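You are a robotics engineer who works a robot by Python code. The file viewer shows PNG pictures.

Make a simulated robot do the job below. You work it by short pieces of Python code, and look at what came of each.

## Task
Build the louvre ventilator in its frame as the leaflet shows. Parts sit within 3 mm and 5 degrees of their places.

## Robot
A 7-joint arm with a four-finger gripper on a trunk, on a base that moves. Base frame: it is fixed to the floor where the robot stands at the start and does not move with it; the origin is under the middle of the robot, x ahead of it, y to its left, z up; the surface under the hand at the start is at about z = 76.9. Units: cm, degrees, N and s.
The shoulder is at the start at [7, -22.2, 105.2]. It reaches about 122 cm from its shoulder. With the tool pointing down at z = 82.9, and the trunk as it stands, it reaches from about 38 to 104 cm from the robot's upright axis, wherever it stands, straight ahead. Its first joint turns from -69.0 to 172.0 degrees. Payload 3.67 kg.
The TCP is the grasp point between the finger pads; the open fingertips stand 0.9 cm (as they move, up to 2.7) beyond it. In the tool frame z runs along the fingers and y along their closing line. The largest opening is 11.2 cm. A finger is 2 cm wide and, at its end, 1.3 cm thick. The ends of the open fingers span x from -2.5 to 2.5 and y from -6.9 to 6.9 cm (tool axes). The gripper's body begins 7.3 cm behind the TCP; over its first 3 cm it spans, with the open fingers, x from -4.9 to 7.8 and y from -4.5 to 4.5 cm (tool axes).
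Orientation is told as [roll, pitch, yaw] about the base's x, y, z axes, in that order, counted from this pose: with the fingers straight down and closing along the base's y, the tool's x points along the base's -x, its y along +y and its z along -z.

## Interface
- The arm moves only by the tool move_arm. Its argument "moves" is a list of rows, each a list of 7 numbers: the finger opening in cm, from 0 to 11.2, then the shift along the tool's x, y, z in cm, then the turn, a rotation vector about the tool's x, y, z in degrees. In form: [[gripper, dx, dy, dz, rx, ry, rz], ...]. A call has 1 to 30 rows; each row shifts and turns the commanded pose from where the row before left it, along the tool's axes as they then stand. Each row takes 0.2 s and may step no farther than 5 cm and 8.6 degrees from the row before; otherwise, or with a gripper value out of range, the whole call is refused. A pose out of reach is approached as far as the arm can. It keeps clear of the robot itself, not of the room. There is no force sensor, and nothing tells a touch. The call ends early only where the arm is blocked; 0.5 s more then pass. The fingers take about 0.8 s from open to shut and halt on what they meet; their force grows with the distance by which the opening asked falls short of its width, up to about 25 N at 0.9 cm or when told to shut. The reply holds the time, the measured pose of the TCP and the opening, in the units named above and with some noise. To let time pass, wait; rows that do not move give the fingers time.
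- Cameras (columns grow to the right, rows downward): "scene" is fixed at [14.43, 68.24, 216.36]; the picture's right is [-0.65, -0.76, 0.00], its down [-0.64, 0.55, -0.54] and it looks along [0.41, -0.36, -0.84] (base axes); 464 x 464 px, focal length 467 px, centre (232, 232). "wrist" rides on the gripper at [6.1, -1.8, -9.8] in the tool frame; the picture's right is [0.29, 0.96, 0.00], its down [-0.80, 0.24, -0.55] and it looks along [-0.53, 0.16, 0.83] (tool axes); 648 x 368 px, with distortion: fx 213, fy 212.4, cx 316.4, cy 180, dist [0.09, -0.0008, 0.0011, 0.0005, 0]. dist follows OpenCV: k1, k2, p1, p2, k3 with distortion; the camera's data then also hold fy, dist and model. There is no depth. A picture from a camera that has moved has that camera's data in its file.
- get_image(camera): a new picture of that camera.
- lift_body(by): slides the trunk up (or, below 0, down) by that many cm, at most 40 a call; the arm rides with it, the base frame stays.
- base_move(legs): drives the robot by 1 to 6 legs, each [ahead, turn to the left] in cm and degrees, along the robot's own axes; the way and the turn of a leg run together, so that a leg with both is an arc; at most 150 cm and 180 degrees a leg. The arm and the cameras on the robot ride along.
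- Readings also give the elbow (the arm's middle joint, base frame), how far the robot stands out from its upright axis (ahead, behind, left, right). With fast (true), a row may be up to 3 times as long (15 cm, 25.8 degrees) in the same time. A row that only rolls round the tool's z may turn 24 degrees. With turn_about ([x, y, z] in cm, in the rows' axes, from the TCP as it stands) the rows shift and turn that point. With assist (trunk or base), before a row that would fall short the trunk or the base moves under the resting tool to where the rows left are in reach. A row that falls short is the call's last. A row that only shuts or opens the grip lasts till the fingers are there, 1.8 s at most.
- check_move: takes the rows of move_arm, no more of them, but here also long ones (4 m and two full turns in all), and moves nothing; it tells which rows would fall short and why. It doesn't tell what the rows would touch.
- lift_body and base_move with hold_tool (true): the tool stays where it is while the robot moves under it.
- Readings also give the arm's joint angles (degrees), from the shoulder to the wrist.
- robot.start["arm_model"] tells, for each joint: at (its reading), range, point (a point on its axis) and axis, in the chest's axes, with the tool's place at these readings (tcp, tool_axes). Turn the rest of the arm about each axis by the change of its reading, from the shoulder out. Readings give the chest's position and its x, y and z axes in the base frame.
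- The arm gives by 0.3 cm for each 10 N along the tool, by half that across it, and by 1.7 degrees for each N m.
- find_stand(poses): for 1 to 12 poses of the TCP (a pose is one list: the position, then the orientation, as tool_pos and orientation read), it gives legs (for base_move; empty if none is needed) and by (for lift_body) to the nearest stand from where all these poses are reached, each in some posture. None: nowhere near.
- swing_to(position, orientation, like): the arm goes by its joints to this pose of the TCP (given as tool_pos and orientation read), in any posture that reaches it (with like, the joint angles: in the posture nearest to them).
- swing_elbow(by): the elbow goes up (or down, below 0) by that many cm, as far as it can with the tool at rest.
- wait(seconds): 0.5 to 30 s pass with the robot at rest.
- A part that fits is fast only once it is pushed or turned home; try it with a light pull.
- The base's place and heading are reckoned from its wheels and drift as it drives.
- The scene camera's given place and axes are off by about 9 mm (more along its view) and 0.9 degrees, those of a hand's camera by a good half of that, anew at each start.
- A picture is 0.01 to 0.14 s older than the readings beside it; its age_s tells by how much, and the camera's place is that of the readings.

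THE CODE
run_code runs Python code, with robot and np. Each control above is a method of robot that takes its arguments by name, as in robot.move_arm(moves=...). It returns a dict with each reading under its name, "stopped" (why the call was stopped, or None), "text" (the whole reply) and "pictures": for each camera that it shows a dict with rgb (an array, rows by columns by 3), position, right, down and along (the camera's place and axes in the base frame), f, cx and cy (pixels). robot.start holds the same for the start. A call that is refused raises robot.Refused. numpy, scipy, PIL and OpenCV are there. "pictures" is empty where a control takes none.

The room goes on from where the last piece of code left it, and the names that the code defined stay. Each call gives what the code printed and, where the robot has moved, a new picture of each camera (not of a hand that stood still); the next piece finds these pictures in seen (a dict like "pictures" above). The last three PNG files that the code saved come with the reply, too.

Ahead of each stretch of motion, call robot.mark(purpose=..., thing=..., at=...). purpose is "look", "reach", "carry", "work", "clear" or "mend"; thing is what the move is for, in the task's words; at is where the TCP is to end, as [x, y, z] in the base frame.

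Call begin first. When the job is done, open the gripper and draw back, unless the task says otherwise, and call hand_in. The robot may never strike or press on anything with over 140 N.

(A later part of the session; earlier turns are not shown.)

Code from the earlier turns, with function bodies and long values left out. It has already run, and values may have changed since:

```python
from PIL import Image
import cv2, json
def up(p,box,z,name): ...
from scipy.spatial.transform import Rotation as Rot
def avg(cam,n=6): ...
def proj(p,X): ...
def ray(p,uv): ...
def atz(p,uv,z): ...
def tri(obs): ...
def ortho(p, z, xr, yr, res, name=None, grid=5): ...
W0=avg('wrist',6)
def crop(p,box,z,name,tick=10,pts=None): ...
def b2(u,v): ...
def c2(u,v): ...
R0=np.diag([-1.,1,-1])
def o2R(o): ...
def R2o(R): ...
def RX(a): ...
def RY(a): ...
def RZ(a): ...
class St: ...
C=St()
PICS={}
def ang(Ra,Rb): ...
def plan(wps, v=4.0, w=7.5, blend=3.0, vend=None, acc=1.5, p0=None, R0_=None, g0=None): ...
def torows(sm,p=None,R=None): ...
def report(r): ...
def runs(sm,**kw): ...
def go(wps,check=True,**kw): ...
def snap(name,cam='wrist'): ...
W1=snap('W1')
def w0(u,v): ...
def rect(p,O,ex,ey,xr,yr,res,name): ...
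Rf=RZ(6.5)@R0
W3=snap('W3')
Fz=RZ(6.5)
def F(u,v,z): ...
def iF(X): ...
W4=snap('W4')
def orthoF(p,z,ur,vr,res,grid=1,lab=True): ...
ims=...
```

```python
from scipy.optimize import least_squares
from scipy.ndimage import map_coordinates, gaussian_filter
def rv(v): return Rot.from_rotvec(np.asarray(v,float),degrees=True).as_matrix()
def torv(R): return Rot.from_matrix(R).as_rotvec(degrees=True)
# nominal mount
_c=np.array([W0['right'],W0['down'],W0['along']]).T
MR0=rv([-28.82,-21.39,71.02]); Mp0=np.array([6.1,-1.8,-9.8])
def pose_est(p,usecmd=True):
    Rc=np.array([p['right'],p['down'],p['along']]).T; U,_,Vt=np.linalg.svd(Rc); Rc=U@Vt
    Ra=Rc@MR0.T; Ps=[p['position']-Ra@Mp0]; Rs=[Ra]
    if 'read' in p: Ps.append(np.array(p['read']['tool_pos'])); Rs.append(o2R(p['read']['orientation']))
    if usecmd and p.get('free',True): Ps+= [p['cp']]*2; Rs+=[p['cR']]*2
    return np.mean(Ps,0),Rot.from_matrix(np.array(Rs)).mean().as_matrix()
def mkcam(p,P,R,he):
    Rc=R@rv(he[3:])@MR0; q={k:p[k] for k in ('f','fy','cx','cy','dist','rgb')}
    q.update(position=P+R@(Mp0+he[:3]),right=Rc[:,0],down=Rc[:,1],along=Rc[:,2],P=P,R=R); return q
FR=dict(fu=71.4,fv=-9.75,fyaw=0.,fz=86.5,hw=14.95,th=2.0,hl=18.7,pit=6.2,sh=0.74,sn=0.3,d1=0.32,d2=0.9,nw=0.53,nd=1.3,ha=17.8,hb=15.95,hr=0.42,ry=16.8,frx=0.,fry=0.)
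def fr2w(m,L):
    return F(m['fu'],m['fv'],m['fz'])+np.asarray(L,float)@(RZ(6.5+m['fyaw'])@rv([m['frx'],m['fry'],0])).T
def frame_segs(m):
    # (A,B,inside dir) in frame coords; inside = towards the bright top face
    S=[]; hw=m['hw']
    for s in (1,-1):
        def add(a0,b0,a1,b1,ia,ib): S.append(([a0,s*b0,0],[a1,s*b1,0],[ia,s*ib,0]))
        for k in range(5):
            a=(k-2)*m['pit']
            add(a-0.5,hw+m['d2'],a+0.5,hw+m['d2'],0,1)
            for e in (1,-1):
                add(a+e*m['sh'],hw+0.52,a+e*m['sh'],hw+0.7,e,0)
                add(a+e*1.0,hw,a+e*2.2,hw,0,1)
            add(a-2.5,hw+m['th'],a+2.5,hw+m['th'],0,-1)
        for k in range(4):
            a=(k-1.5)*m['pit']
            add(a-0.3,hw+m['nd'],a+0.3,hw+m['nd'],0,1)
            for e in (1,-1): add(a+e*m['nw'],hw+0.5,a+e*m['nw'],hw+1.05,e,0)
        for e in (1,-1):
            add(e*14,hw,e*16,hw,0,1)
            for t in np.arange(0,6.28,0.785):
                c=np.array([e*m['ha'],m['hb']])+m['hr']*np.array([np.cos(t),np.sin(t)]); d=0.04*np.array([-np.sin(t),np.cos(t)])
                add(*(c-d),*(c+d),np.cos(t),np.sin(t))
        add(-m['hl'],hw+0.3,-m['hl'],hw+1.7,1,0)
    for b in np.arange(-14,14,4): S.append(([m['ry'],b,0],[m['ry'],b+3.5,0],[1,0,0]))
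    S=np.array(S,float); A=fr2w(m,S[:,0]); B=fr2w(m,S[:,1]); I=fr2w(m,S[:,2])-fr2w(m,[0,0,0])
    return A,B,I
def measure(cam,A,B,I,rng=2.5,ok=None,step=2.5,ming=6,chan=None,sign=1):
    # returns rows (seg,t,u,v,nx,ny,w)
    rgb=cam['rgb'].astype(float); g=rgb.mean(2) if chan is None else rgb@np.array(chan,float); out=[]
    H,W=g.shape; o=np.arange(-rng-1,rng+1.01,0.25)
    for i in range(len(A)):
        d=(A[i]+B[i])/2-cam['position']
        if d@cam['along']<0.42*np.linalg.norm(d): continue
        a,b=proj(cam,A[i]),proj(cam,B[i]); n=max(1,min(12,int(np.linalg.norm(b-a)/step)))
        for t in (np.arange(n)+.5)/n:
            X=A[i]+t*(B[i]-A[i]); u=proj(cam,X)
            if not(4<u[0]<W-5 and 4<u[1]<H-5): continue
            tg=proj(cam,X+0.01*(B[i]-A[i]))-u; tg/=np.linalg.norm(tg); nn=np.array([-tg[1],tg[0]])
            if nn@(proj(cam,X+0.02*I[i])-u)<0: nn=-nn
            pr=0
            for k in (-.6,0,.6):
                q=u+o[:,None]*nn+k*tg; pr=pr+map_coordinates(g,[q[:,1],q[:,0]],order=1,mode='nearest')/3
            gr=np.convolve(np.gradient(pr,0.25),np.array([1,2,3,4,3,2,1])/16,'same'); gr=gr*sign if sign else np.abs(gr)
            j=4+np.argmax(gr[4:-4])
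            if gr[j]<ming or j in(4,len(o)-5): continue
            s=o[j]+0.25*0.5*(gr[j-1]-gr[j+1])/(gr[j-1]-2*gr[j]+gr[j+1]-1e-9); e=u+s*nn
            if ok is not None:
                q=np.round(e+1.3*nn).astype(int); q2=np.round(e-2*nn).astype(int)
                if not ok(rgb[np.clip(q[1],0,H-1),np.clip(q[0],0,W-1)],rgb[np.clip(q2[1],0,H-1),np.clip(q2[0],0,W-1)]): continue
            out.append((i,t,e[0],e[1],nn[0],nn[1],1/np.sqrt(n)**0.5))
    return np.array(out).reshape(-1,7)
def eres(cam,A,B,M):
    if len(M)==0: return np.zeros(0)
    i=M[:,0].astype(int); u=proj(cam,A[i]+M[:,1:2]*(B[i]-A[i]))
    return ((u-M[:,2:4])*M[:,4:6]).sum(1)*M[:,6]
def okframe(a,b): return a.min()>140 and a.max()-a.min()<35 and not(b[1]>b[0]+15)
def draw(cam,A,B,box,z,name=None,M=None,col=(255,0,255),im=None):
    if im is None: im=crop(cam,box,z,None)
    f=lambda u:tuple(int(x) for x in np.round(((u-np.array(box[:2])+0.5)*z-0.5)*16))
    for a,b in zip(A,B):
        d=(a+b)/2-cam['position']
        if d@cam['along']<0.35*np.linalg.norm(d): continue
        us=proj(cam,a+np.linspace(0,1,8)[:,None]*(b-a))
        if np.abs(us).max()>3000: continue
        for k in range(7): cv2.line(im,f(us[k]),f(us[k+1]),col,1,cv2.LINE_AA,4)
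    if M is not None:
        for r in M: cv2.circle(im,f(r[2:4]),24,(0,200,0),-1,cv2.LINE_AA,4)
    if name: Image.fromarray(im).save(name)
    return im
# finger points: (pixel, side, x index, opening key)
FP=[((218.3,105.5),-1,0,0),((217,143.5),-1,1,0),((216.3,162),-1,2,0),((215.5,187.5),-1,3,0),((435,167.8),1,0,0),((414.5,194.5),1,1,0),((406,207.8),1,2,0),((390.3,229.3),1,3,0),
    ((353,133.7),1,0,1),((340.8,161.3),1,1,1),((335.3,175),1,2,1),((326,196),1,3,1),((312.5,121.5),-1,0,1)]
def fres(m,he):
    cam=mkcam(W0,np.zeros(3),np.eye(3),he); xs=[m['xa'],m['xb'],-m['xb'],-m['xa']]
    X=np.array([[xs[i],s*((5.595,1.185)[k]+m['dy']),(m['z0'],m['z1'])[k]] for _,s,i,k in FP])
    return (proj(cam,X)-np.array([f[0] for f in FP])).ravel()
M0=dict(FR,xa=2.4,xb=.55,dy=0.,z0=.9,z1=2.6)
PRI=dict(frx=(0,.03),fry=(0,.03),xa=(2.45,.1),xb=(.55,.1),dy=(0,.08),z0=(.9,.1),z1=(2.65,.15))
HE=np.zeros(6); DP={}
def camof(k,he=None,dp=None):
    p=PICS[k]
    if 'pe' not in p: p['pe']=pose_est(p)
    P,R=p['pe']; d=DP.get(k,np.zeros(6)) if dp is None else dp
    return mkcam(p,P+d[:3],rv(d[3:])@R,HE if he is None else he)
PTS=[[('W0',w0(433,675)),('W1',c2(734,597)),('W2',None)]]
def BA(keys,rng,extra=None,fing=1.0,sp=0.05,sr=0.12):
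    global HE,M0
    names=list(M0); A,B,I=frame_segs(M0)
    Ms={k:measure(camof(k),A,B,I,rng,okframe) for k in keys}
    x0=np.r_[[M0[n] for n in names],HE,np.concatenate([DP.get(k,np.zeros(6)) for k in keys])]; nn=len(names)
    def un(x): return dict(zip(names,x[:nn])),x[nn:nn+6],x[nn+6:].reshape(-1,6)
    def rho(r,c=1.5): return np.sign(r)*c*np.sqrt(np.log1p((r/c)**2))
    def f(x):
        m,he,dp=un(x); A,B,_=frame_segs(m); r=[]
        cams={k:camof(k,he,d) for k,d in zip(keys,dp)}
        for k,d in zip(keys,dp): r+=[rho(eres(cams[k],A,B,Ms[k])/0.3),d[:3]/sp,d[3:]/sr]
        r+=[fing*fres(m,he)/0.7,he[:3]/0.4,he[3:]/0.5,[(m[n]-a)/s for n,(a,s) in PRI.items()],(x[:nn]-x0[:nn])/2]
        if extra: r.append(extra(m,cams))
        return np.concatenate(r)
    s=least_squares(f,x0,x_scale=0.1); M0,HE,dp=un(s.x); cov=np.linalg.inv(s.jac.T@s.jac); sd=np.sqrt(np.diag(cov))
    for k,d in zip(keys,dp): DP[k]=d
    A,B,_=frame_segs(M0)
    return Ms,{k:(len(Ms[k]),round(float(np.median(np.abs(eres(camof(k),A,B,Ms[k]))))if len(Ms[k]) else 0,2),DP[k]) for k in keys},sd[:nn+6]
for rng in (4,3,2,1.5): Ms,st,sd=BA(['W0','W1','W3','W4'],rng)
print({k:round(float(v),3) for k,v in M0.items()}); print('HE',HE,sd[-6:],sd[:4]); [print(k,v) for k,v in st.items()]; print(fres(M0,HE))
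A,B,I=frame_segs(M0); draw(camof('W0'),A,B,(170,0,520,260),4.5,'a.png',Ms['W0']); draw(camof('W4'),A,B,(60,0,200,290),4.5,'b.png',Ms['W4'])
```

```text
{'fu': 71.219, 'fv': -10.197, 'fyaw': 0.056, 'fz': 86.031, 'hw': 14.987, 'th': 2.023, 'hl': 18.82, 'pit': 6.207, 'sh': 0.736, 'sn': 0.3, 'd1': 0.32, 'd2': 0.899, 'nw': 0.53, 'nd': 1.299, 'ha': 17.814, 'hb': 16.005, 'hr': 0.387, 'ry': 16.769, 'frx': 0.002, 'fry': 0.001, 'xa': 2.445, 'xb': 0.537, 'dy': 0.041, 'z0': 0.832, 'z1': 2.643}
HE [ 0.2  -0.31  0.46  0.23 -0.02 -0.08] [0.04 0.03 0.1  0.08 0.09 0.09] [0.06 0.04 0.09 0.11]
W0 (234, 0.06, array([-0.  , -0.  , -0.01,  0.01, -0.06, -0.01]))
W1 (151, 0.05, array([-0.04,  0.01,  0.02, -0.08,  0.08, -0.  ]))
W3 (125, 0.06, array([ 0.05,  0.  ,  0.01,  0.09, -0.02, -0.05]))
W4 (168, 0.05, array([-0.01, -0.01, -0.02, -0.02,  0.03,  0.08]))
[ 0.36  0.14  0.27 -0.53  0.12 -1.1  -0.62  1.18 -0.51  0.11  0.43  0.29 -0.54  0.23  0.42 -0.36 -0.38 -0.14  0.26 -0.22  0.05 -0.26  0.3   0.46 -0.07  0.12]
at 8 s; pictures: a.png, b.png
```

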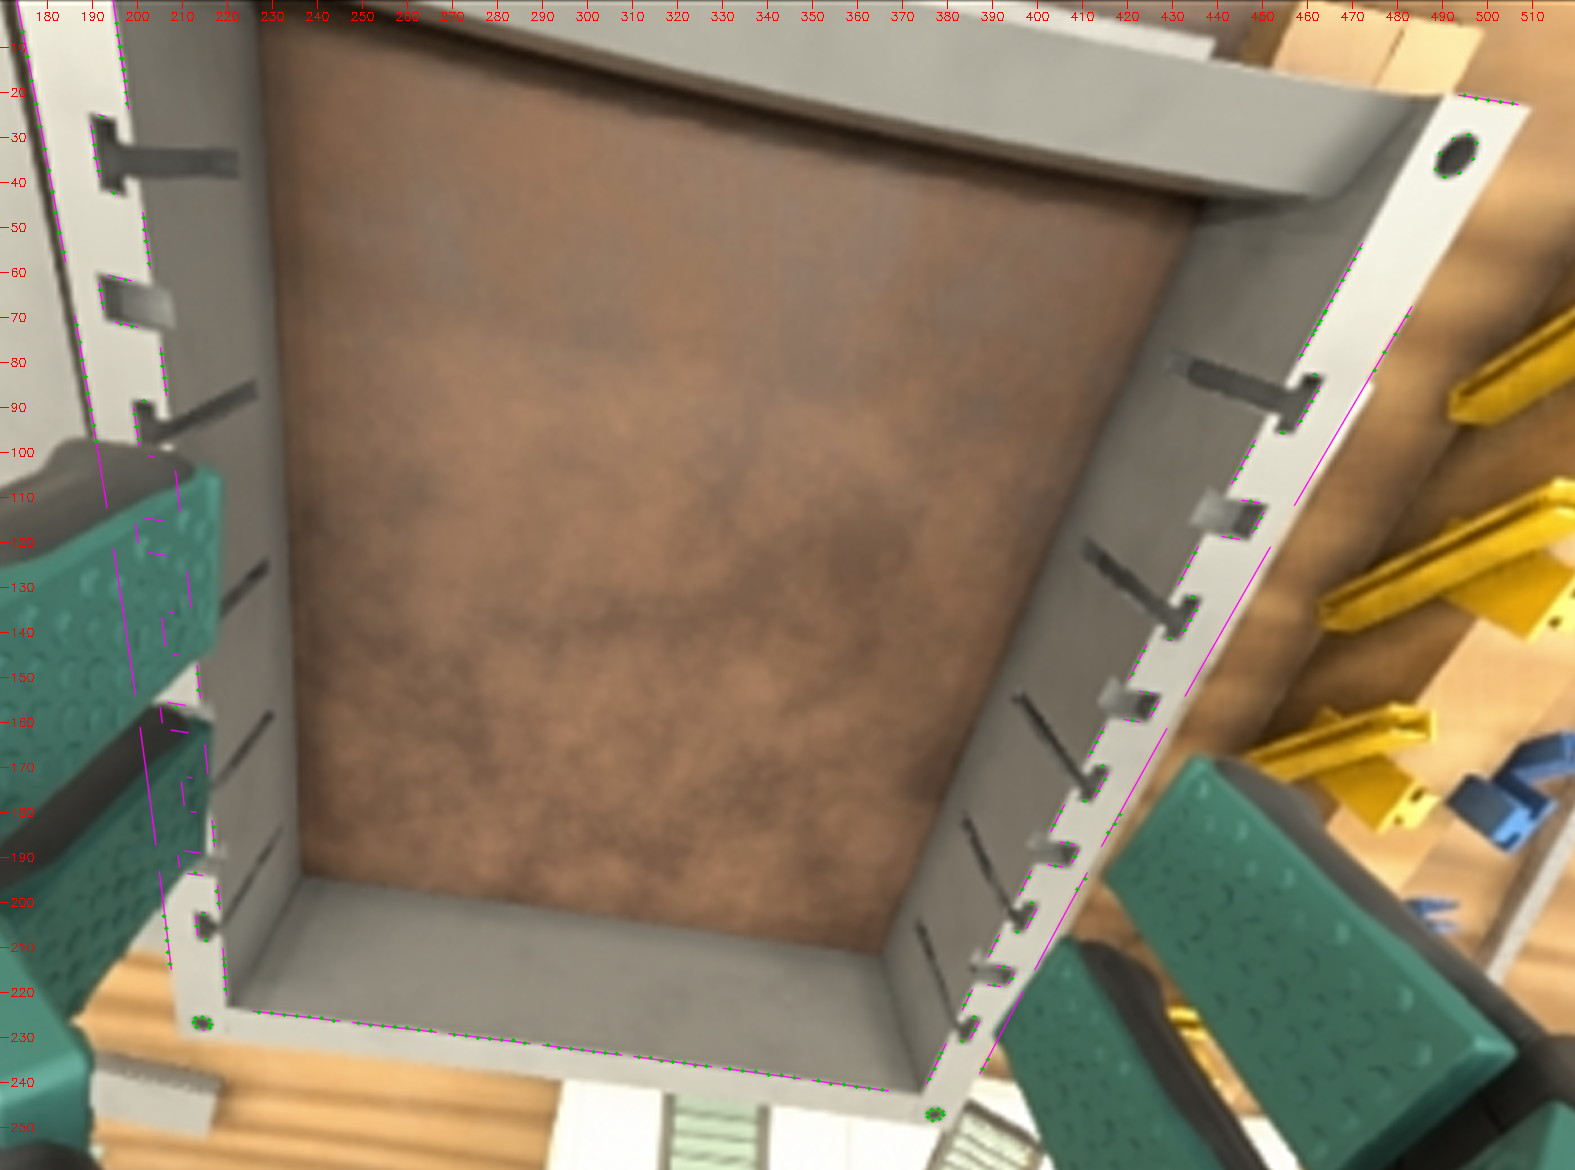

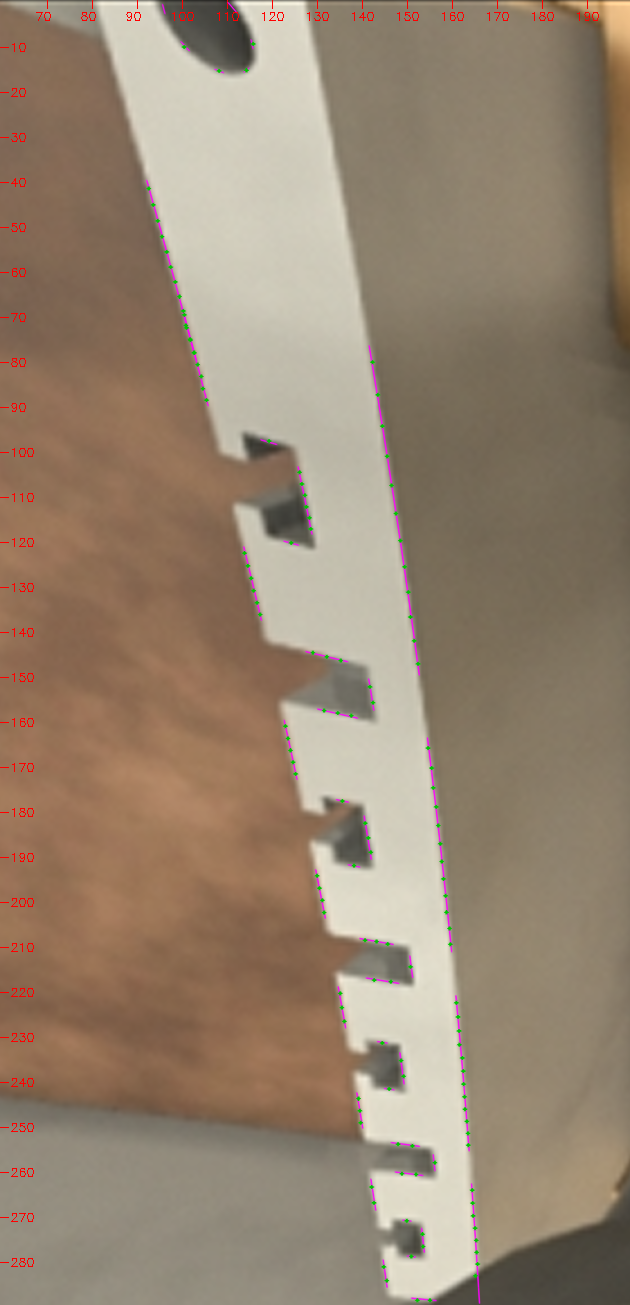

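```python
CL=dict(pw=1.2,pt=0.17,nk=0.25,h1=0.38,h2=0.85,hh=0.69)
def clip_top(c):
    S=[([-c['pw']+.15,-c['pt'],0],[c['pw']-.15,-c['pt'],0],[0,1,0]),([-c['hh']+.12,c['h2'],0],[c['hh']-.12,c['h2'],0],[0,-1,0])]
    for e in (1,-1):
        S+=[([e*c['hh'],c['h1']+.12,0],[e*c['hh'],c['h2']-.12,0],[-e,0,0]),([e*.5,0,0],[e*(c['pw']-.15),0,0],[0,-1,0]),([e*.42,c['h1'],0],[e*.6,c['h1'],0],[0,1,0]),([e*c['nk'],.15,0],[e*c['nk'],.25,0],[-e,0,0]),([e*c['pw'],-.06,0],[e*c['pw'],-.11,0],[-e,0,0])]
    return np.array(S,float)
def place(S,P,R,s=1):
    D=np.diag([1,s,1.]); Q=R@D
    return P+S[:,0]@Q.T,P+S[:,1]@Q.T,S[:,2]@Q.T
RK=dict(CL,z=84.45,yaw=0.)
for i in range(5):
    RK['Yu%d'%i]=55.7+7.8*i; RK['Yv%d'%i]=17.45; RK['Bu%d'%i]=55.7+7.8*i; RK['Bv%d'%i]=21.85
def rack_segs(m):
    o=[place(clip_top(m),F(m[c+'u%d'%i],m[c+'v%d'%i],m['z']),RZ(6.5+m['yaw']),s) for c,s in (('Y',1),('B',-1)) for i in range(5)]
    return [np.concatenate([q[j] for q in o]) for j in range(3)]
for n,o in [('Y1 head near',[('W4',(331.7,107.3)),('W0',(581,65.5))]),('Y1 head far',[('W4',(325.6,125.2)),('W0',(573,79.5))]),('Y4 head near',[('W3',(351.5,164)),('W1',(479.7,68))]),('B1 head near',[('W4',(366.3,118)),('W0',(606.5,68.5))])]:
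    X,e=tri([(camof(k),u) for k,u in o]); print(n,iF(X),e)
A,B,I=rack_segs(RK)
draw(camof('W4'),A,B,(290,40,420,150),10,'a.png'); draw(camof('W3'),A,B,(320,0,500,190),7,'b.png')
```

```text
Y1 head near [54.84 18.46 84.16] [array([ 0. , -0.2]), array([-0.1,  0.2])]
Y1 head far [56.18 18.42 84.6 ] [array([0. , 0.5]), array([ 0.1, -0.3])]
Y4 head near [78.25 18.42 84.32] [array([0. , 0.2]), array([ 0. , -0.3])]
B1 head near [54.81 21.28 84.2 ] [array([ 0. , -0.2]), array([-0. ,  0.2])]
at 8 s; pictures: a.png, b.png
```

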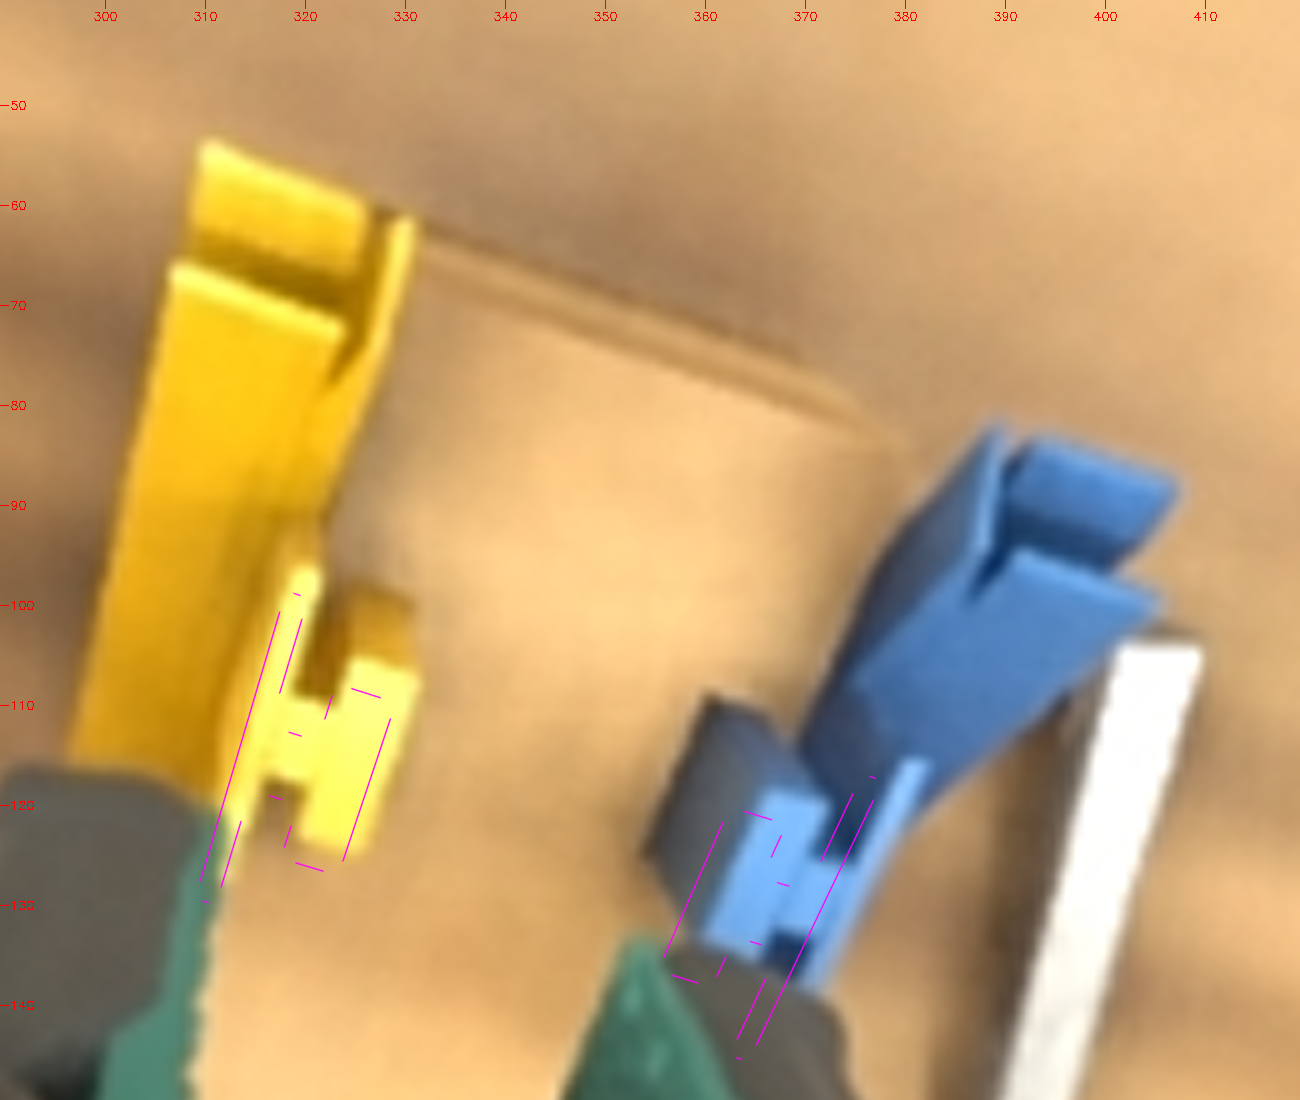

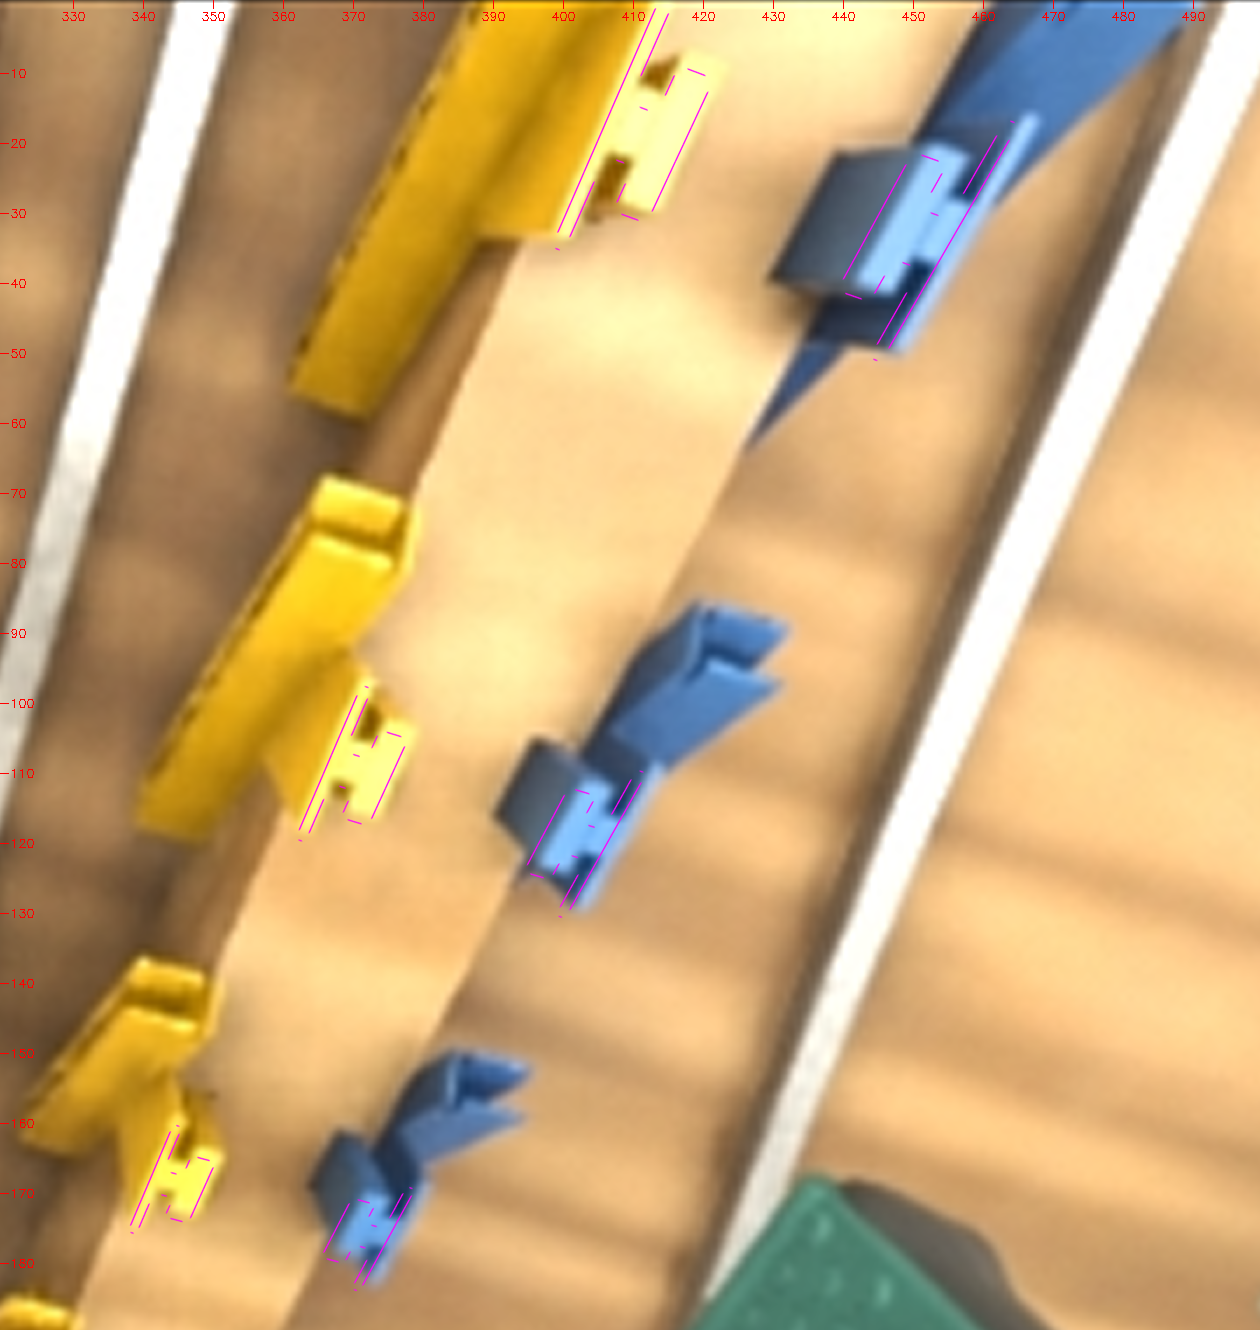

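```python
def rho(r,c=1.5): return np.sign(r)*c*np.sqrt(np.log1p((r/c)**2))
RK['z']=84.3
for i in range(5):
    RK['Yu%d'%i]=55.54+7.8*i; RK['Yv%d'%i]=17.58; RK['Bu%d'%i]=55.54+7.8*i; RK['Bv%d'%i]=22.1
def okY(a,b): return a[0]>235 and a[1]>228 and not(b[1]>b[0]+10)
def okB(a,b): return a[2]>200 and a[2]>a[0]+40 and not(b[1]>b[0]+25 and b[1]>b[2])
def rackmeas(k,rng,have=None):
    A,B,I=rack_segs(RK); n=len(A)//10; cam=camof(k)
    My=measure(cam,A[:5*n],B[:5*n],I[:5*n],rng,okY,chan=[0,1,0],step=2); Mb=measure(cam,A[5*n:],B[5*n:],I[5*n:],rng,okB,chan=[0,0,1],step=2); Mb[:,0]+=5*n
    return np.vstack([My,Mb])
def rackfit(keys,rng,free=None):
    global RK
    Ms={k:rackmeas(k,rng) for k in keys}; cams={k:camof(k) for k in keys}; names=free or list(RK); x0=np.array([RK[n] for n in names])
    def f(x):
        m=dict(RK,**dict(zip(names,x))); A,B,_=rack_segs(m)
        return np.concatenate([rho(eres(cams[k],A,B,Ms[k])/0.35) for k in keys]+[(x-x0)/0.2])
    s=least_squares(f,x0,x_scale=.1); RK.update(zip(names,s.x)); return Ms
for rng in (1.5,1.5,1.2): Ms=rackfit(['W0','W1','W3','W4'],rng)
print({k:round(float(v),3) for k,v in RK.items()},{k:len(v) for k,v in Ms.items()})
A,B,I=rack_segs(RK)
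draw(camof('W4'),A,B,(290,40,420,150),10,'a.png',Ms['W4']); draw(camof('W3'),A,B,(320,0,500,190),7,'b.png',Ms['W3']);draw(camof('W0'),A,B,(460,20,648,200),7,'c.png',Ms['W0'])
```

```text
{'pw': 1.199, 'pt': 0.275, 'nk': 0.314, 'h1': 0.339, 'h2': 0.902, 'hh': 0.726, 'z': 84.294, 'yaw': 0.149, 'Yu0': 55.537, 'Yv0': 17.541, 'Bu0': 55.539, 'Bv0': 22.133, 'Yu1': 63.358, 'Yv1': 17.53, 'Bu1': 63.357, 'Bv1': 22.103, 'Yu2': 71.175, 'Yv2': 17.548, 'Bu2': 71.159, 'Bv2': 22.133, 'Yu3': 78.988, 'Yv3': 17.556, 'Bu3': 79.0, 'Bv3': 22.148, 'Yu4': 86.799, 'Yv4': 17.575, 'Bu4': 86.816, 'Bv4': 22.157} {'W0': 105, 'W1': 78, 'W3': 172, 'W4': 130}
at 8 s; pictures: a.png, b.png, c.png
```

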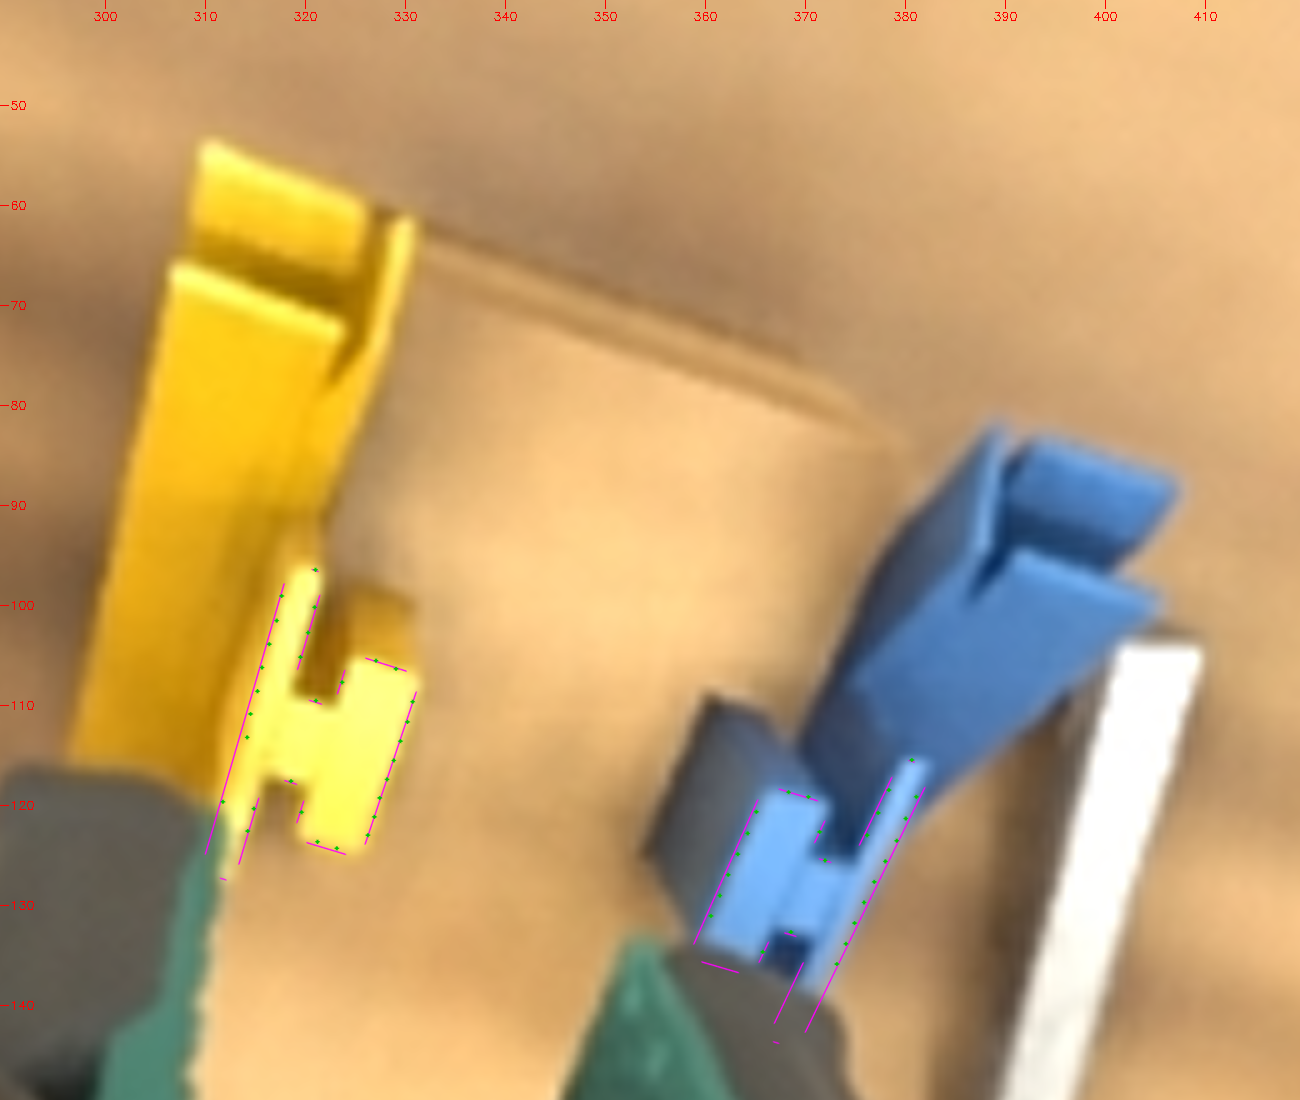

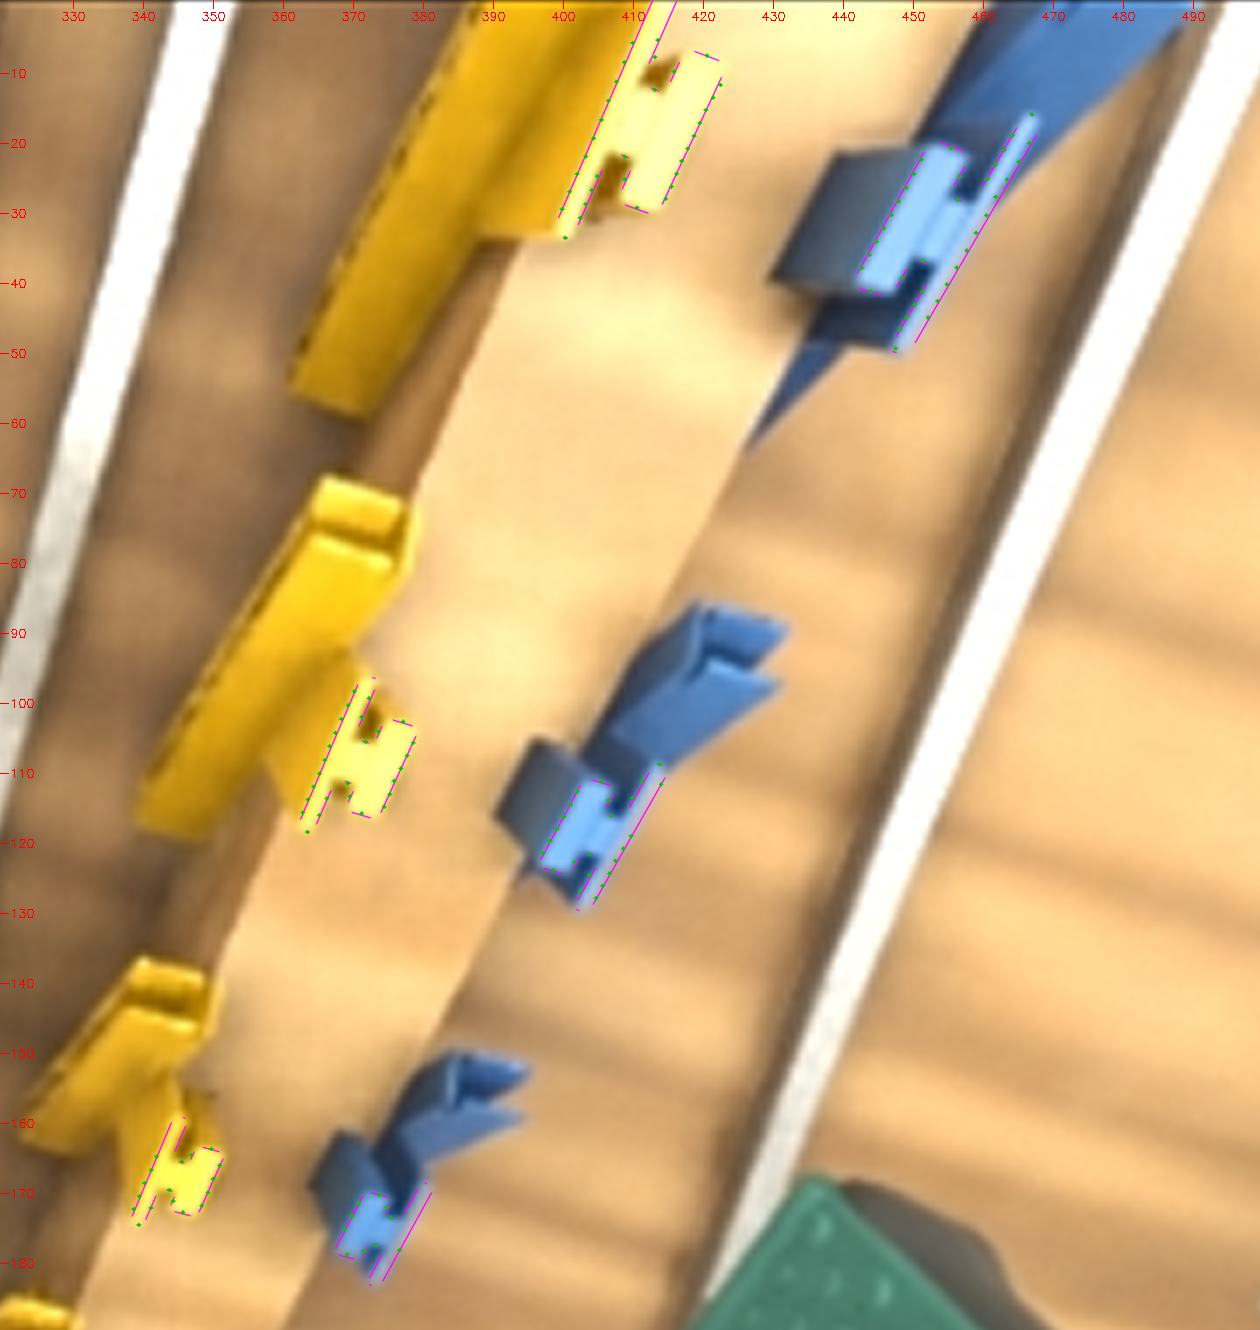

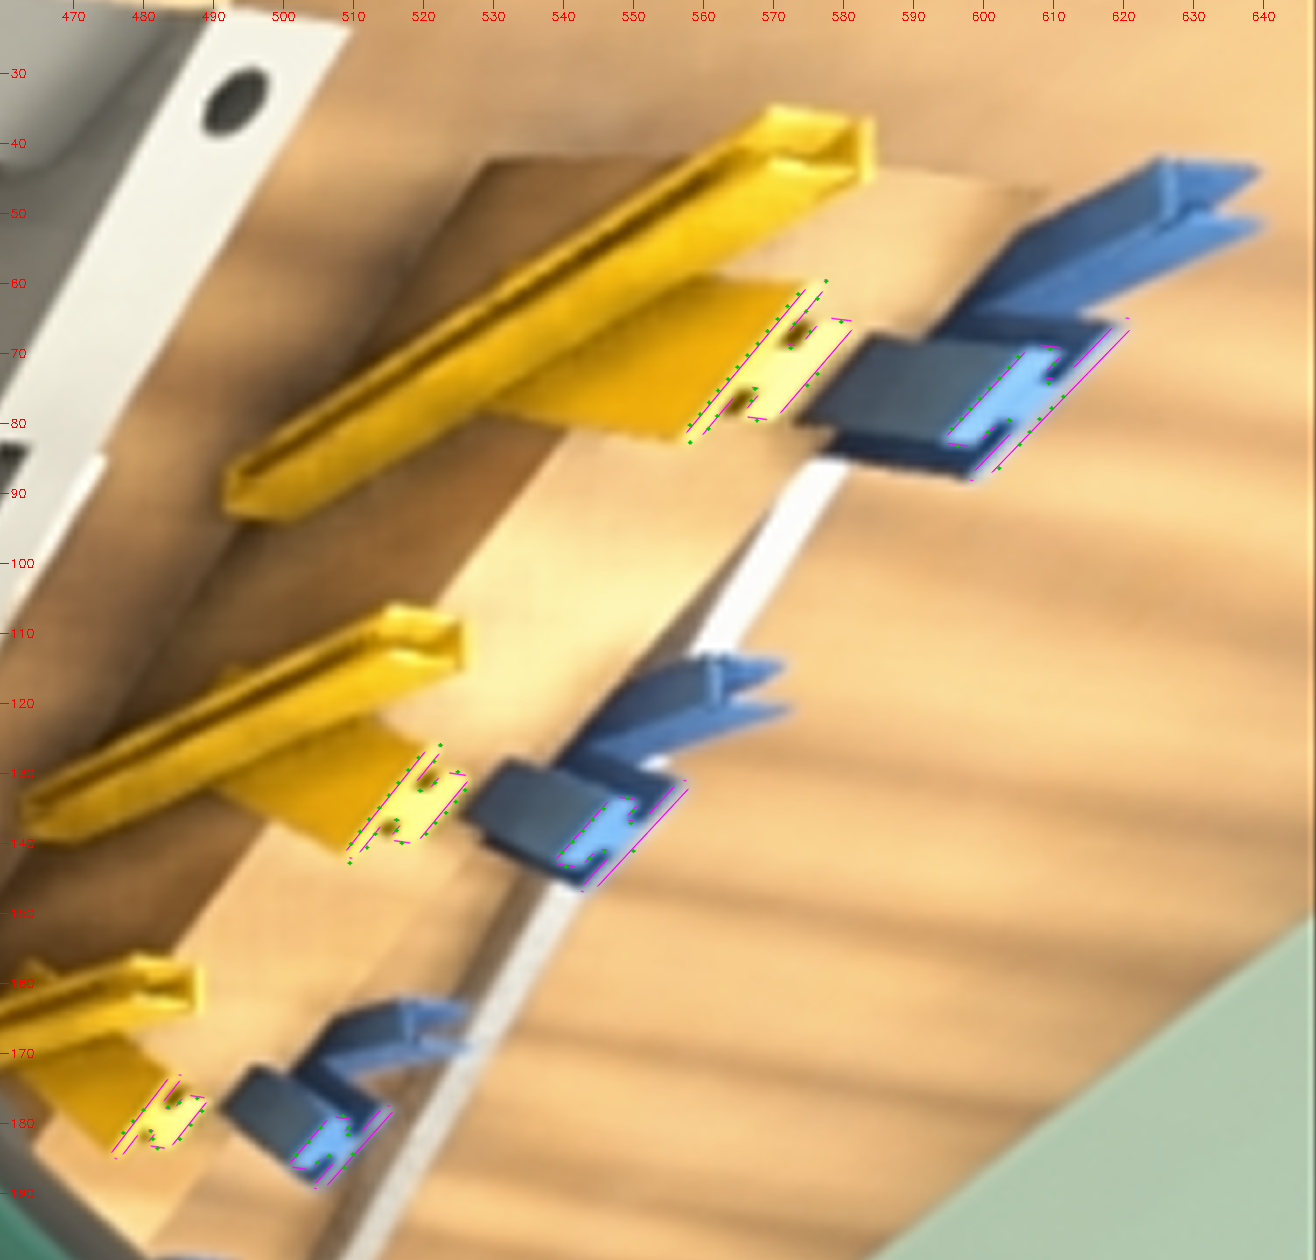

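```python
Rf=RZ(6.58)@R0
def clipgrasp(c,i): return F(RK[c+'u%d'%i]+1.5,RK[c+'v%d'%i]+(0.315 if c=='Y' else -0.315),RK['z']-1.6+2.68)
def grip(g,n=1):
    r=robot.move_arm(moves=[[g,0,0,0,0,0,0]]*n); C.g=g; report(r); return r
pg=clipgrasp('Y',0); print(pg)
robot.mark(purpose='reach',thing='yellow clip 1',at=[float(x) for x in pg])
go([(pg+[0,0,3],Rf,2.4,2.5),(pg,Rf,2.4,1.5)],blend=1)
W5=snap('W5'); crop(W5,(250,40,450,210),6,'a.png')
grip(0.3)
W6=snap('W6'); crop(W6,(250,40,450,210),6,'b.png')
```

```text
[54.65 24.2  85.37]
t 9.4 pos [54.61, 24.2, 85.29] o [0.1, 0.1, 6.7] g 2.37 | err [-0.04  0.   -0.08] [0.09 0.11 0.12] | q [140.7, -14.8, 46.1, 105.4, -29.3, -40.5, 61.3] chest z 105.18 
t 10.3 pos [54.49, 24.11, 85.36] o [0.2, 0.1, 6.7] g 1.11 | err [-0.16 -0.09 -0.01] [0.19 0.12 0.12] | q [140.7, -14.7, 46.0, 105.5, -29.3, -40.4, 61.4] chest z 105.18
at 10 s; pictures: scene, wrist, a.png, b.png
```

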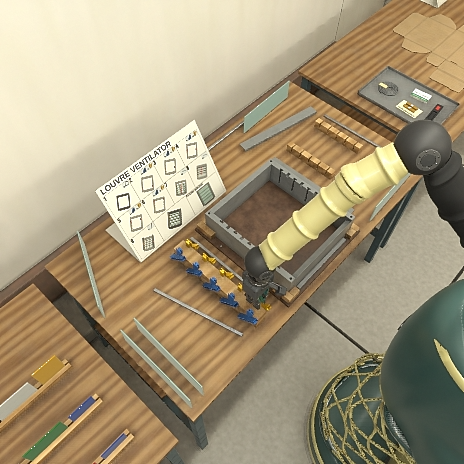

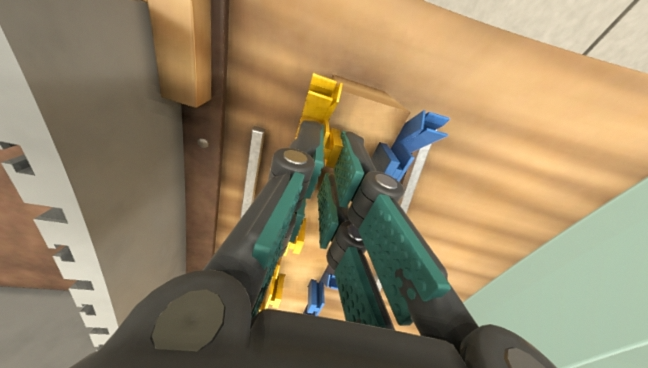

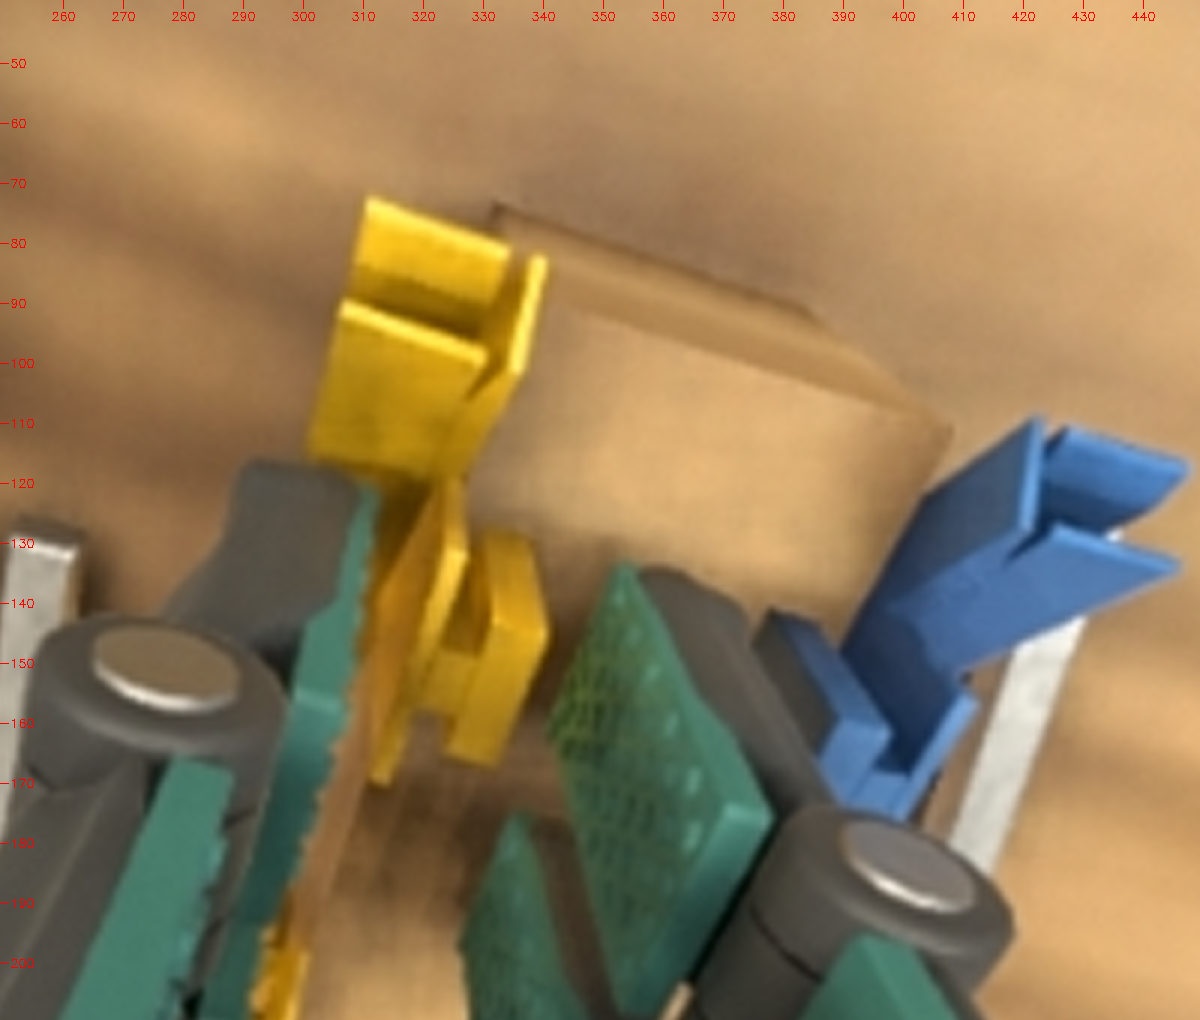

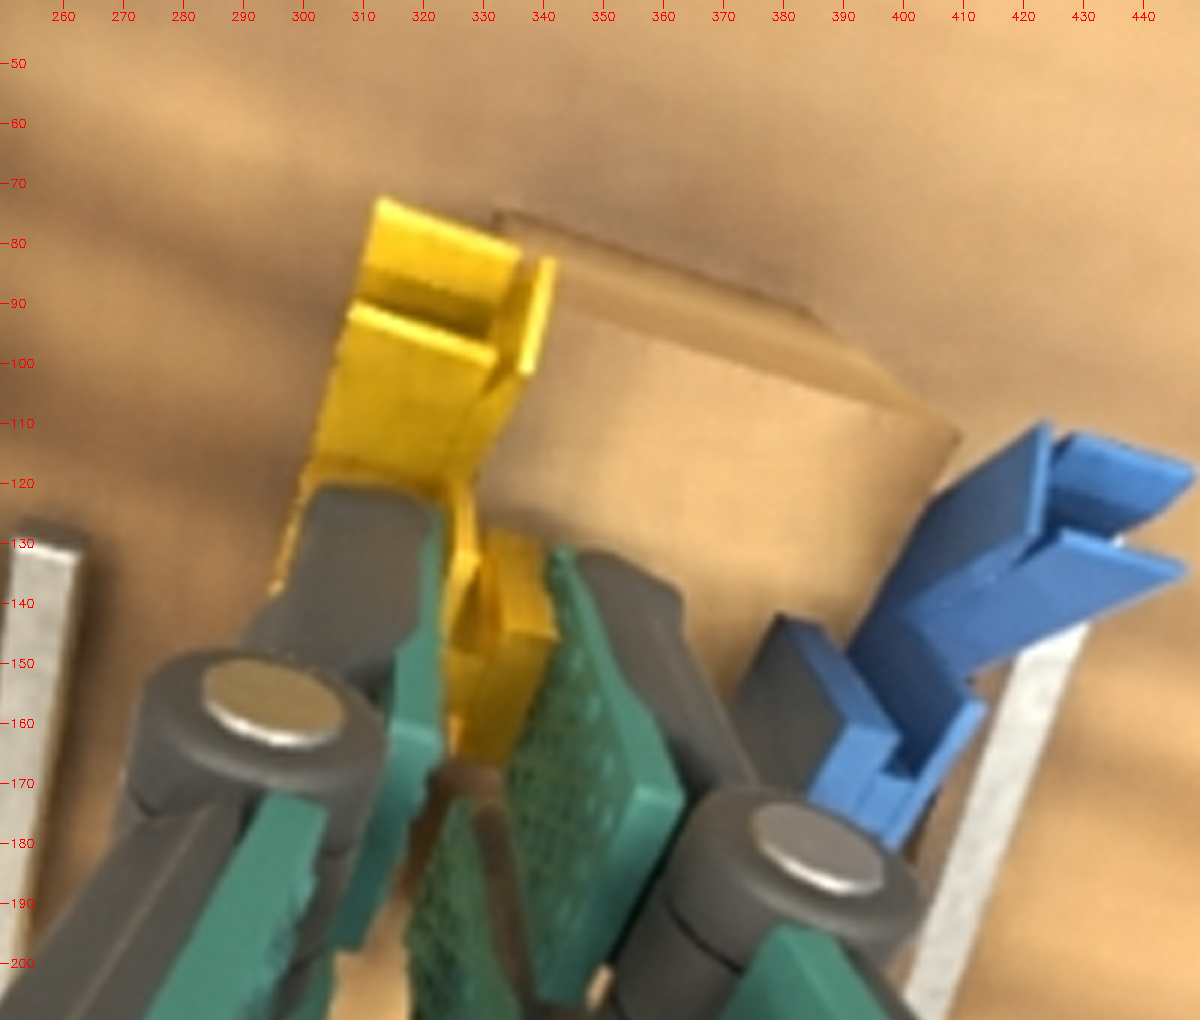

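```python
def slot(s,k,z=0): return fr2w(M0,[(k-2)*M0['pit'],s*15.0,z])
ph=slot(1,0)+F(1.5,0.315,0); ph[2]=95.3
robot.mark(purpose='carry',thing='yellow clip 1',at=[float(ph[0]),float(ph[1]),89.0])
p0=C.p.copy()
go([(p0+[0,0,5],Rf,0.3,1.6),([p0[0],p0[1],97],Rf,0.3,3),([ph[0],ph[1],97],Rf,0.3,3.5),(ph,Rf,0.3,2)],blend=2.5)
W7=snap('W7'); S7=snap('S7','scene'); crop(W7,(250,30,420,200),7,'a.png'); crop(S7,(235,225,315,305),12,'b.png')
```

```text
t 13.0 pos [59.33, 11.92, 95.38] o [0.1, 0.2, 6.7] g 1.11 | err [0.   0.02 0.08] [0.08 0.21 0.12] | q [145.8, 0.4, 43.4, 109.7, -31.2, -48.8, 52.9] chest z 105.21
at 13 s; pictures: scene, wrist, a.png, b.png
```

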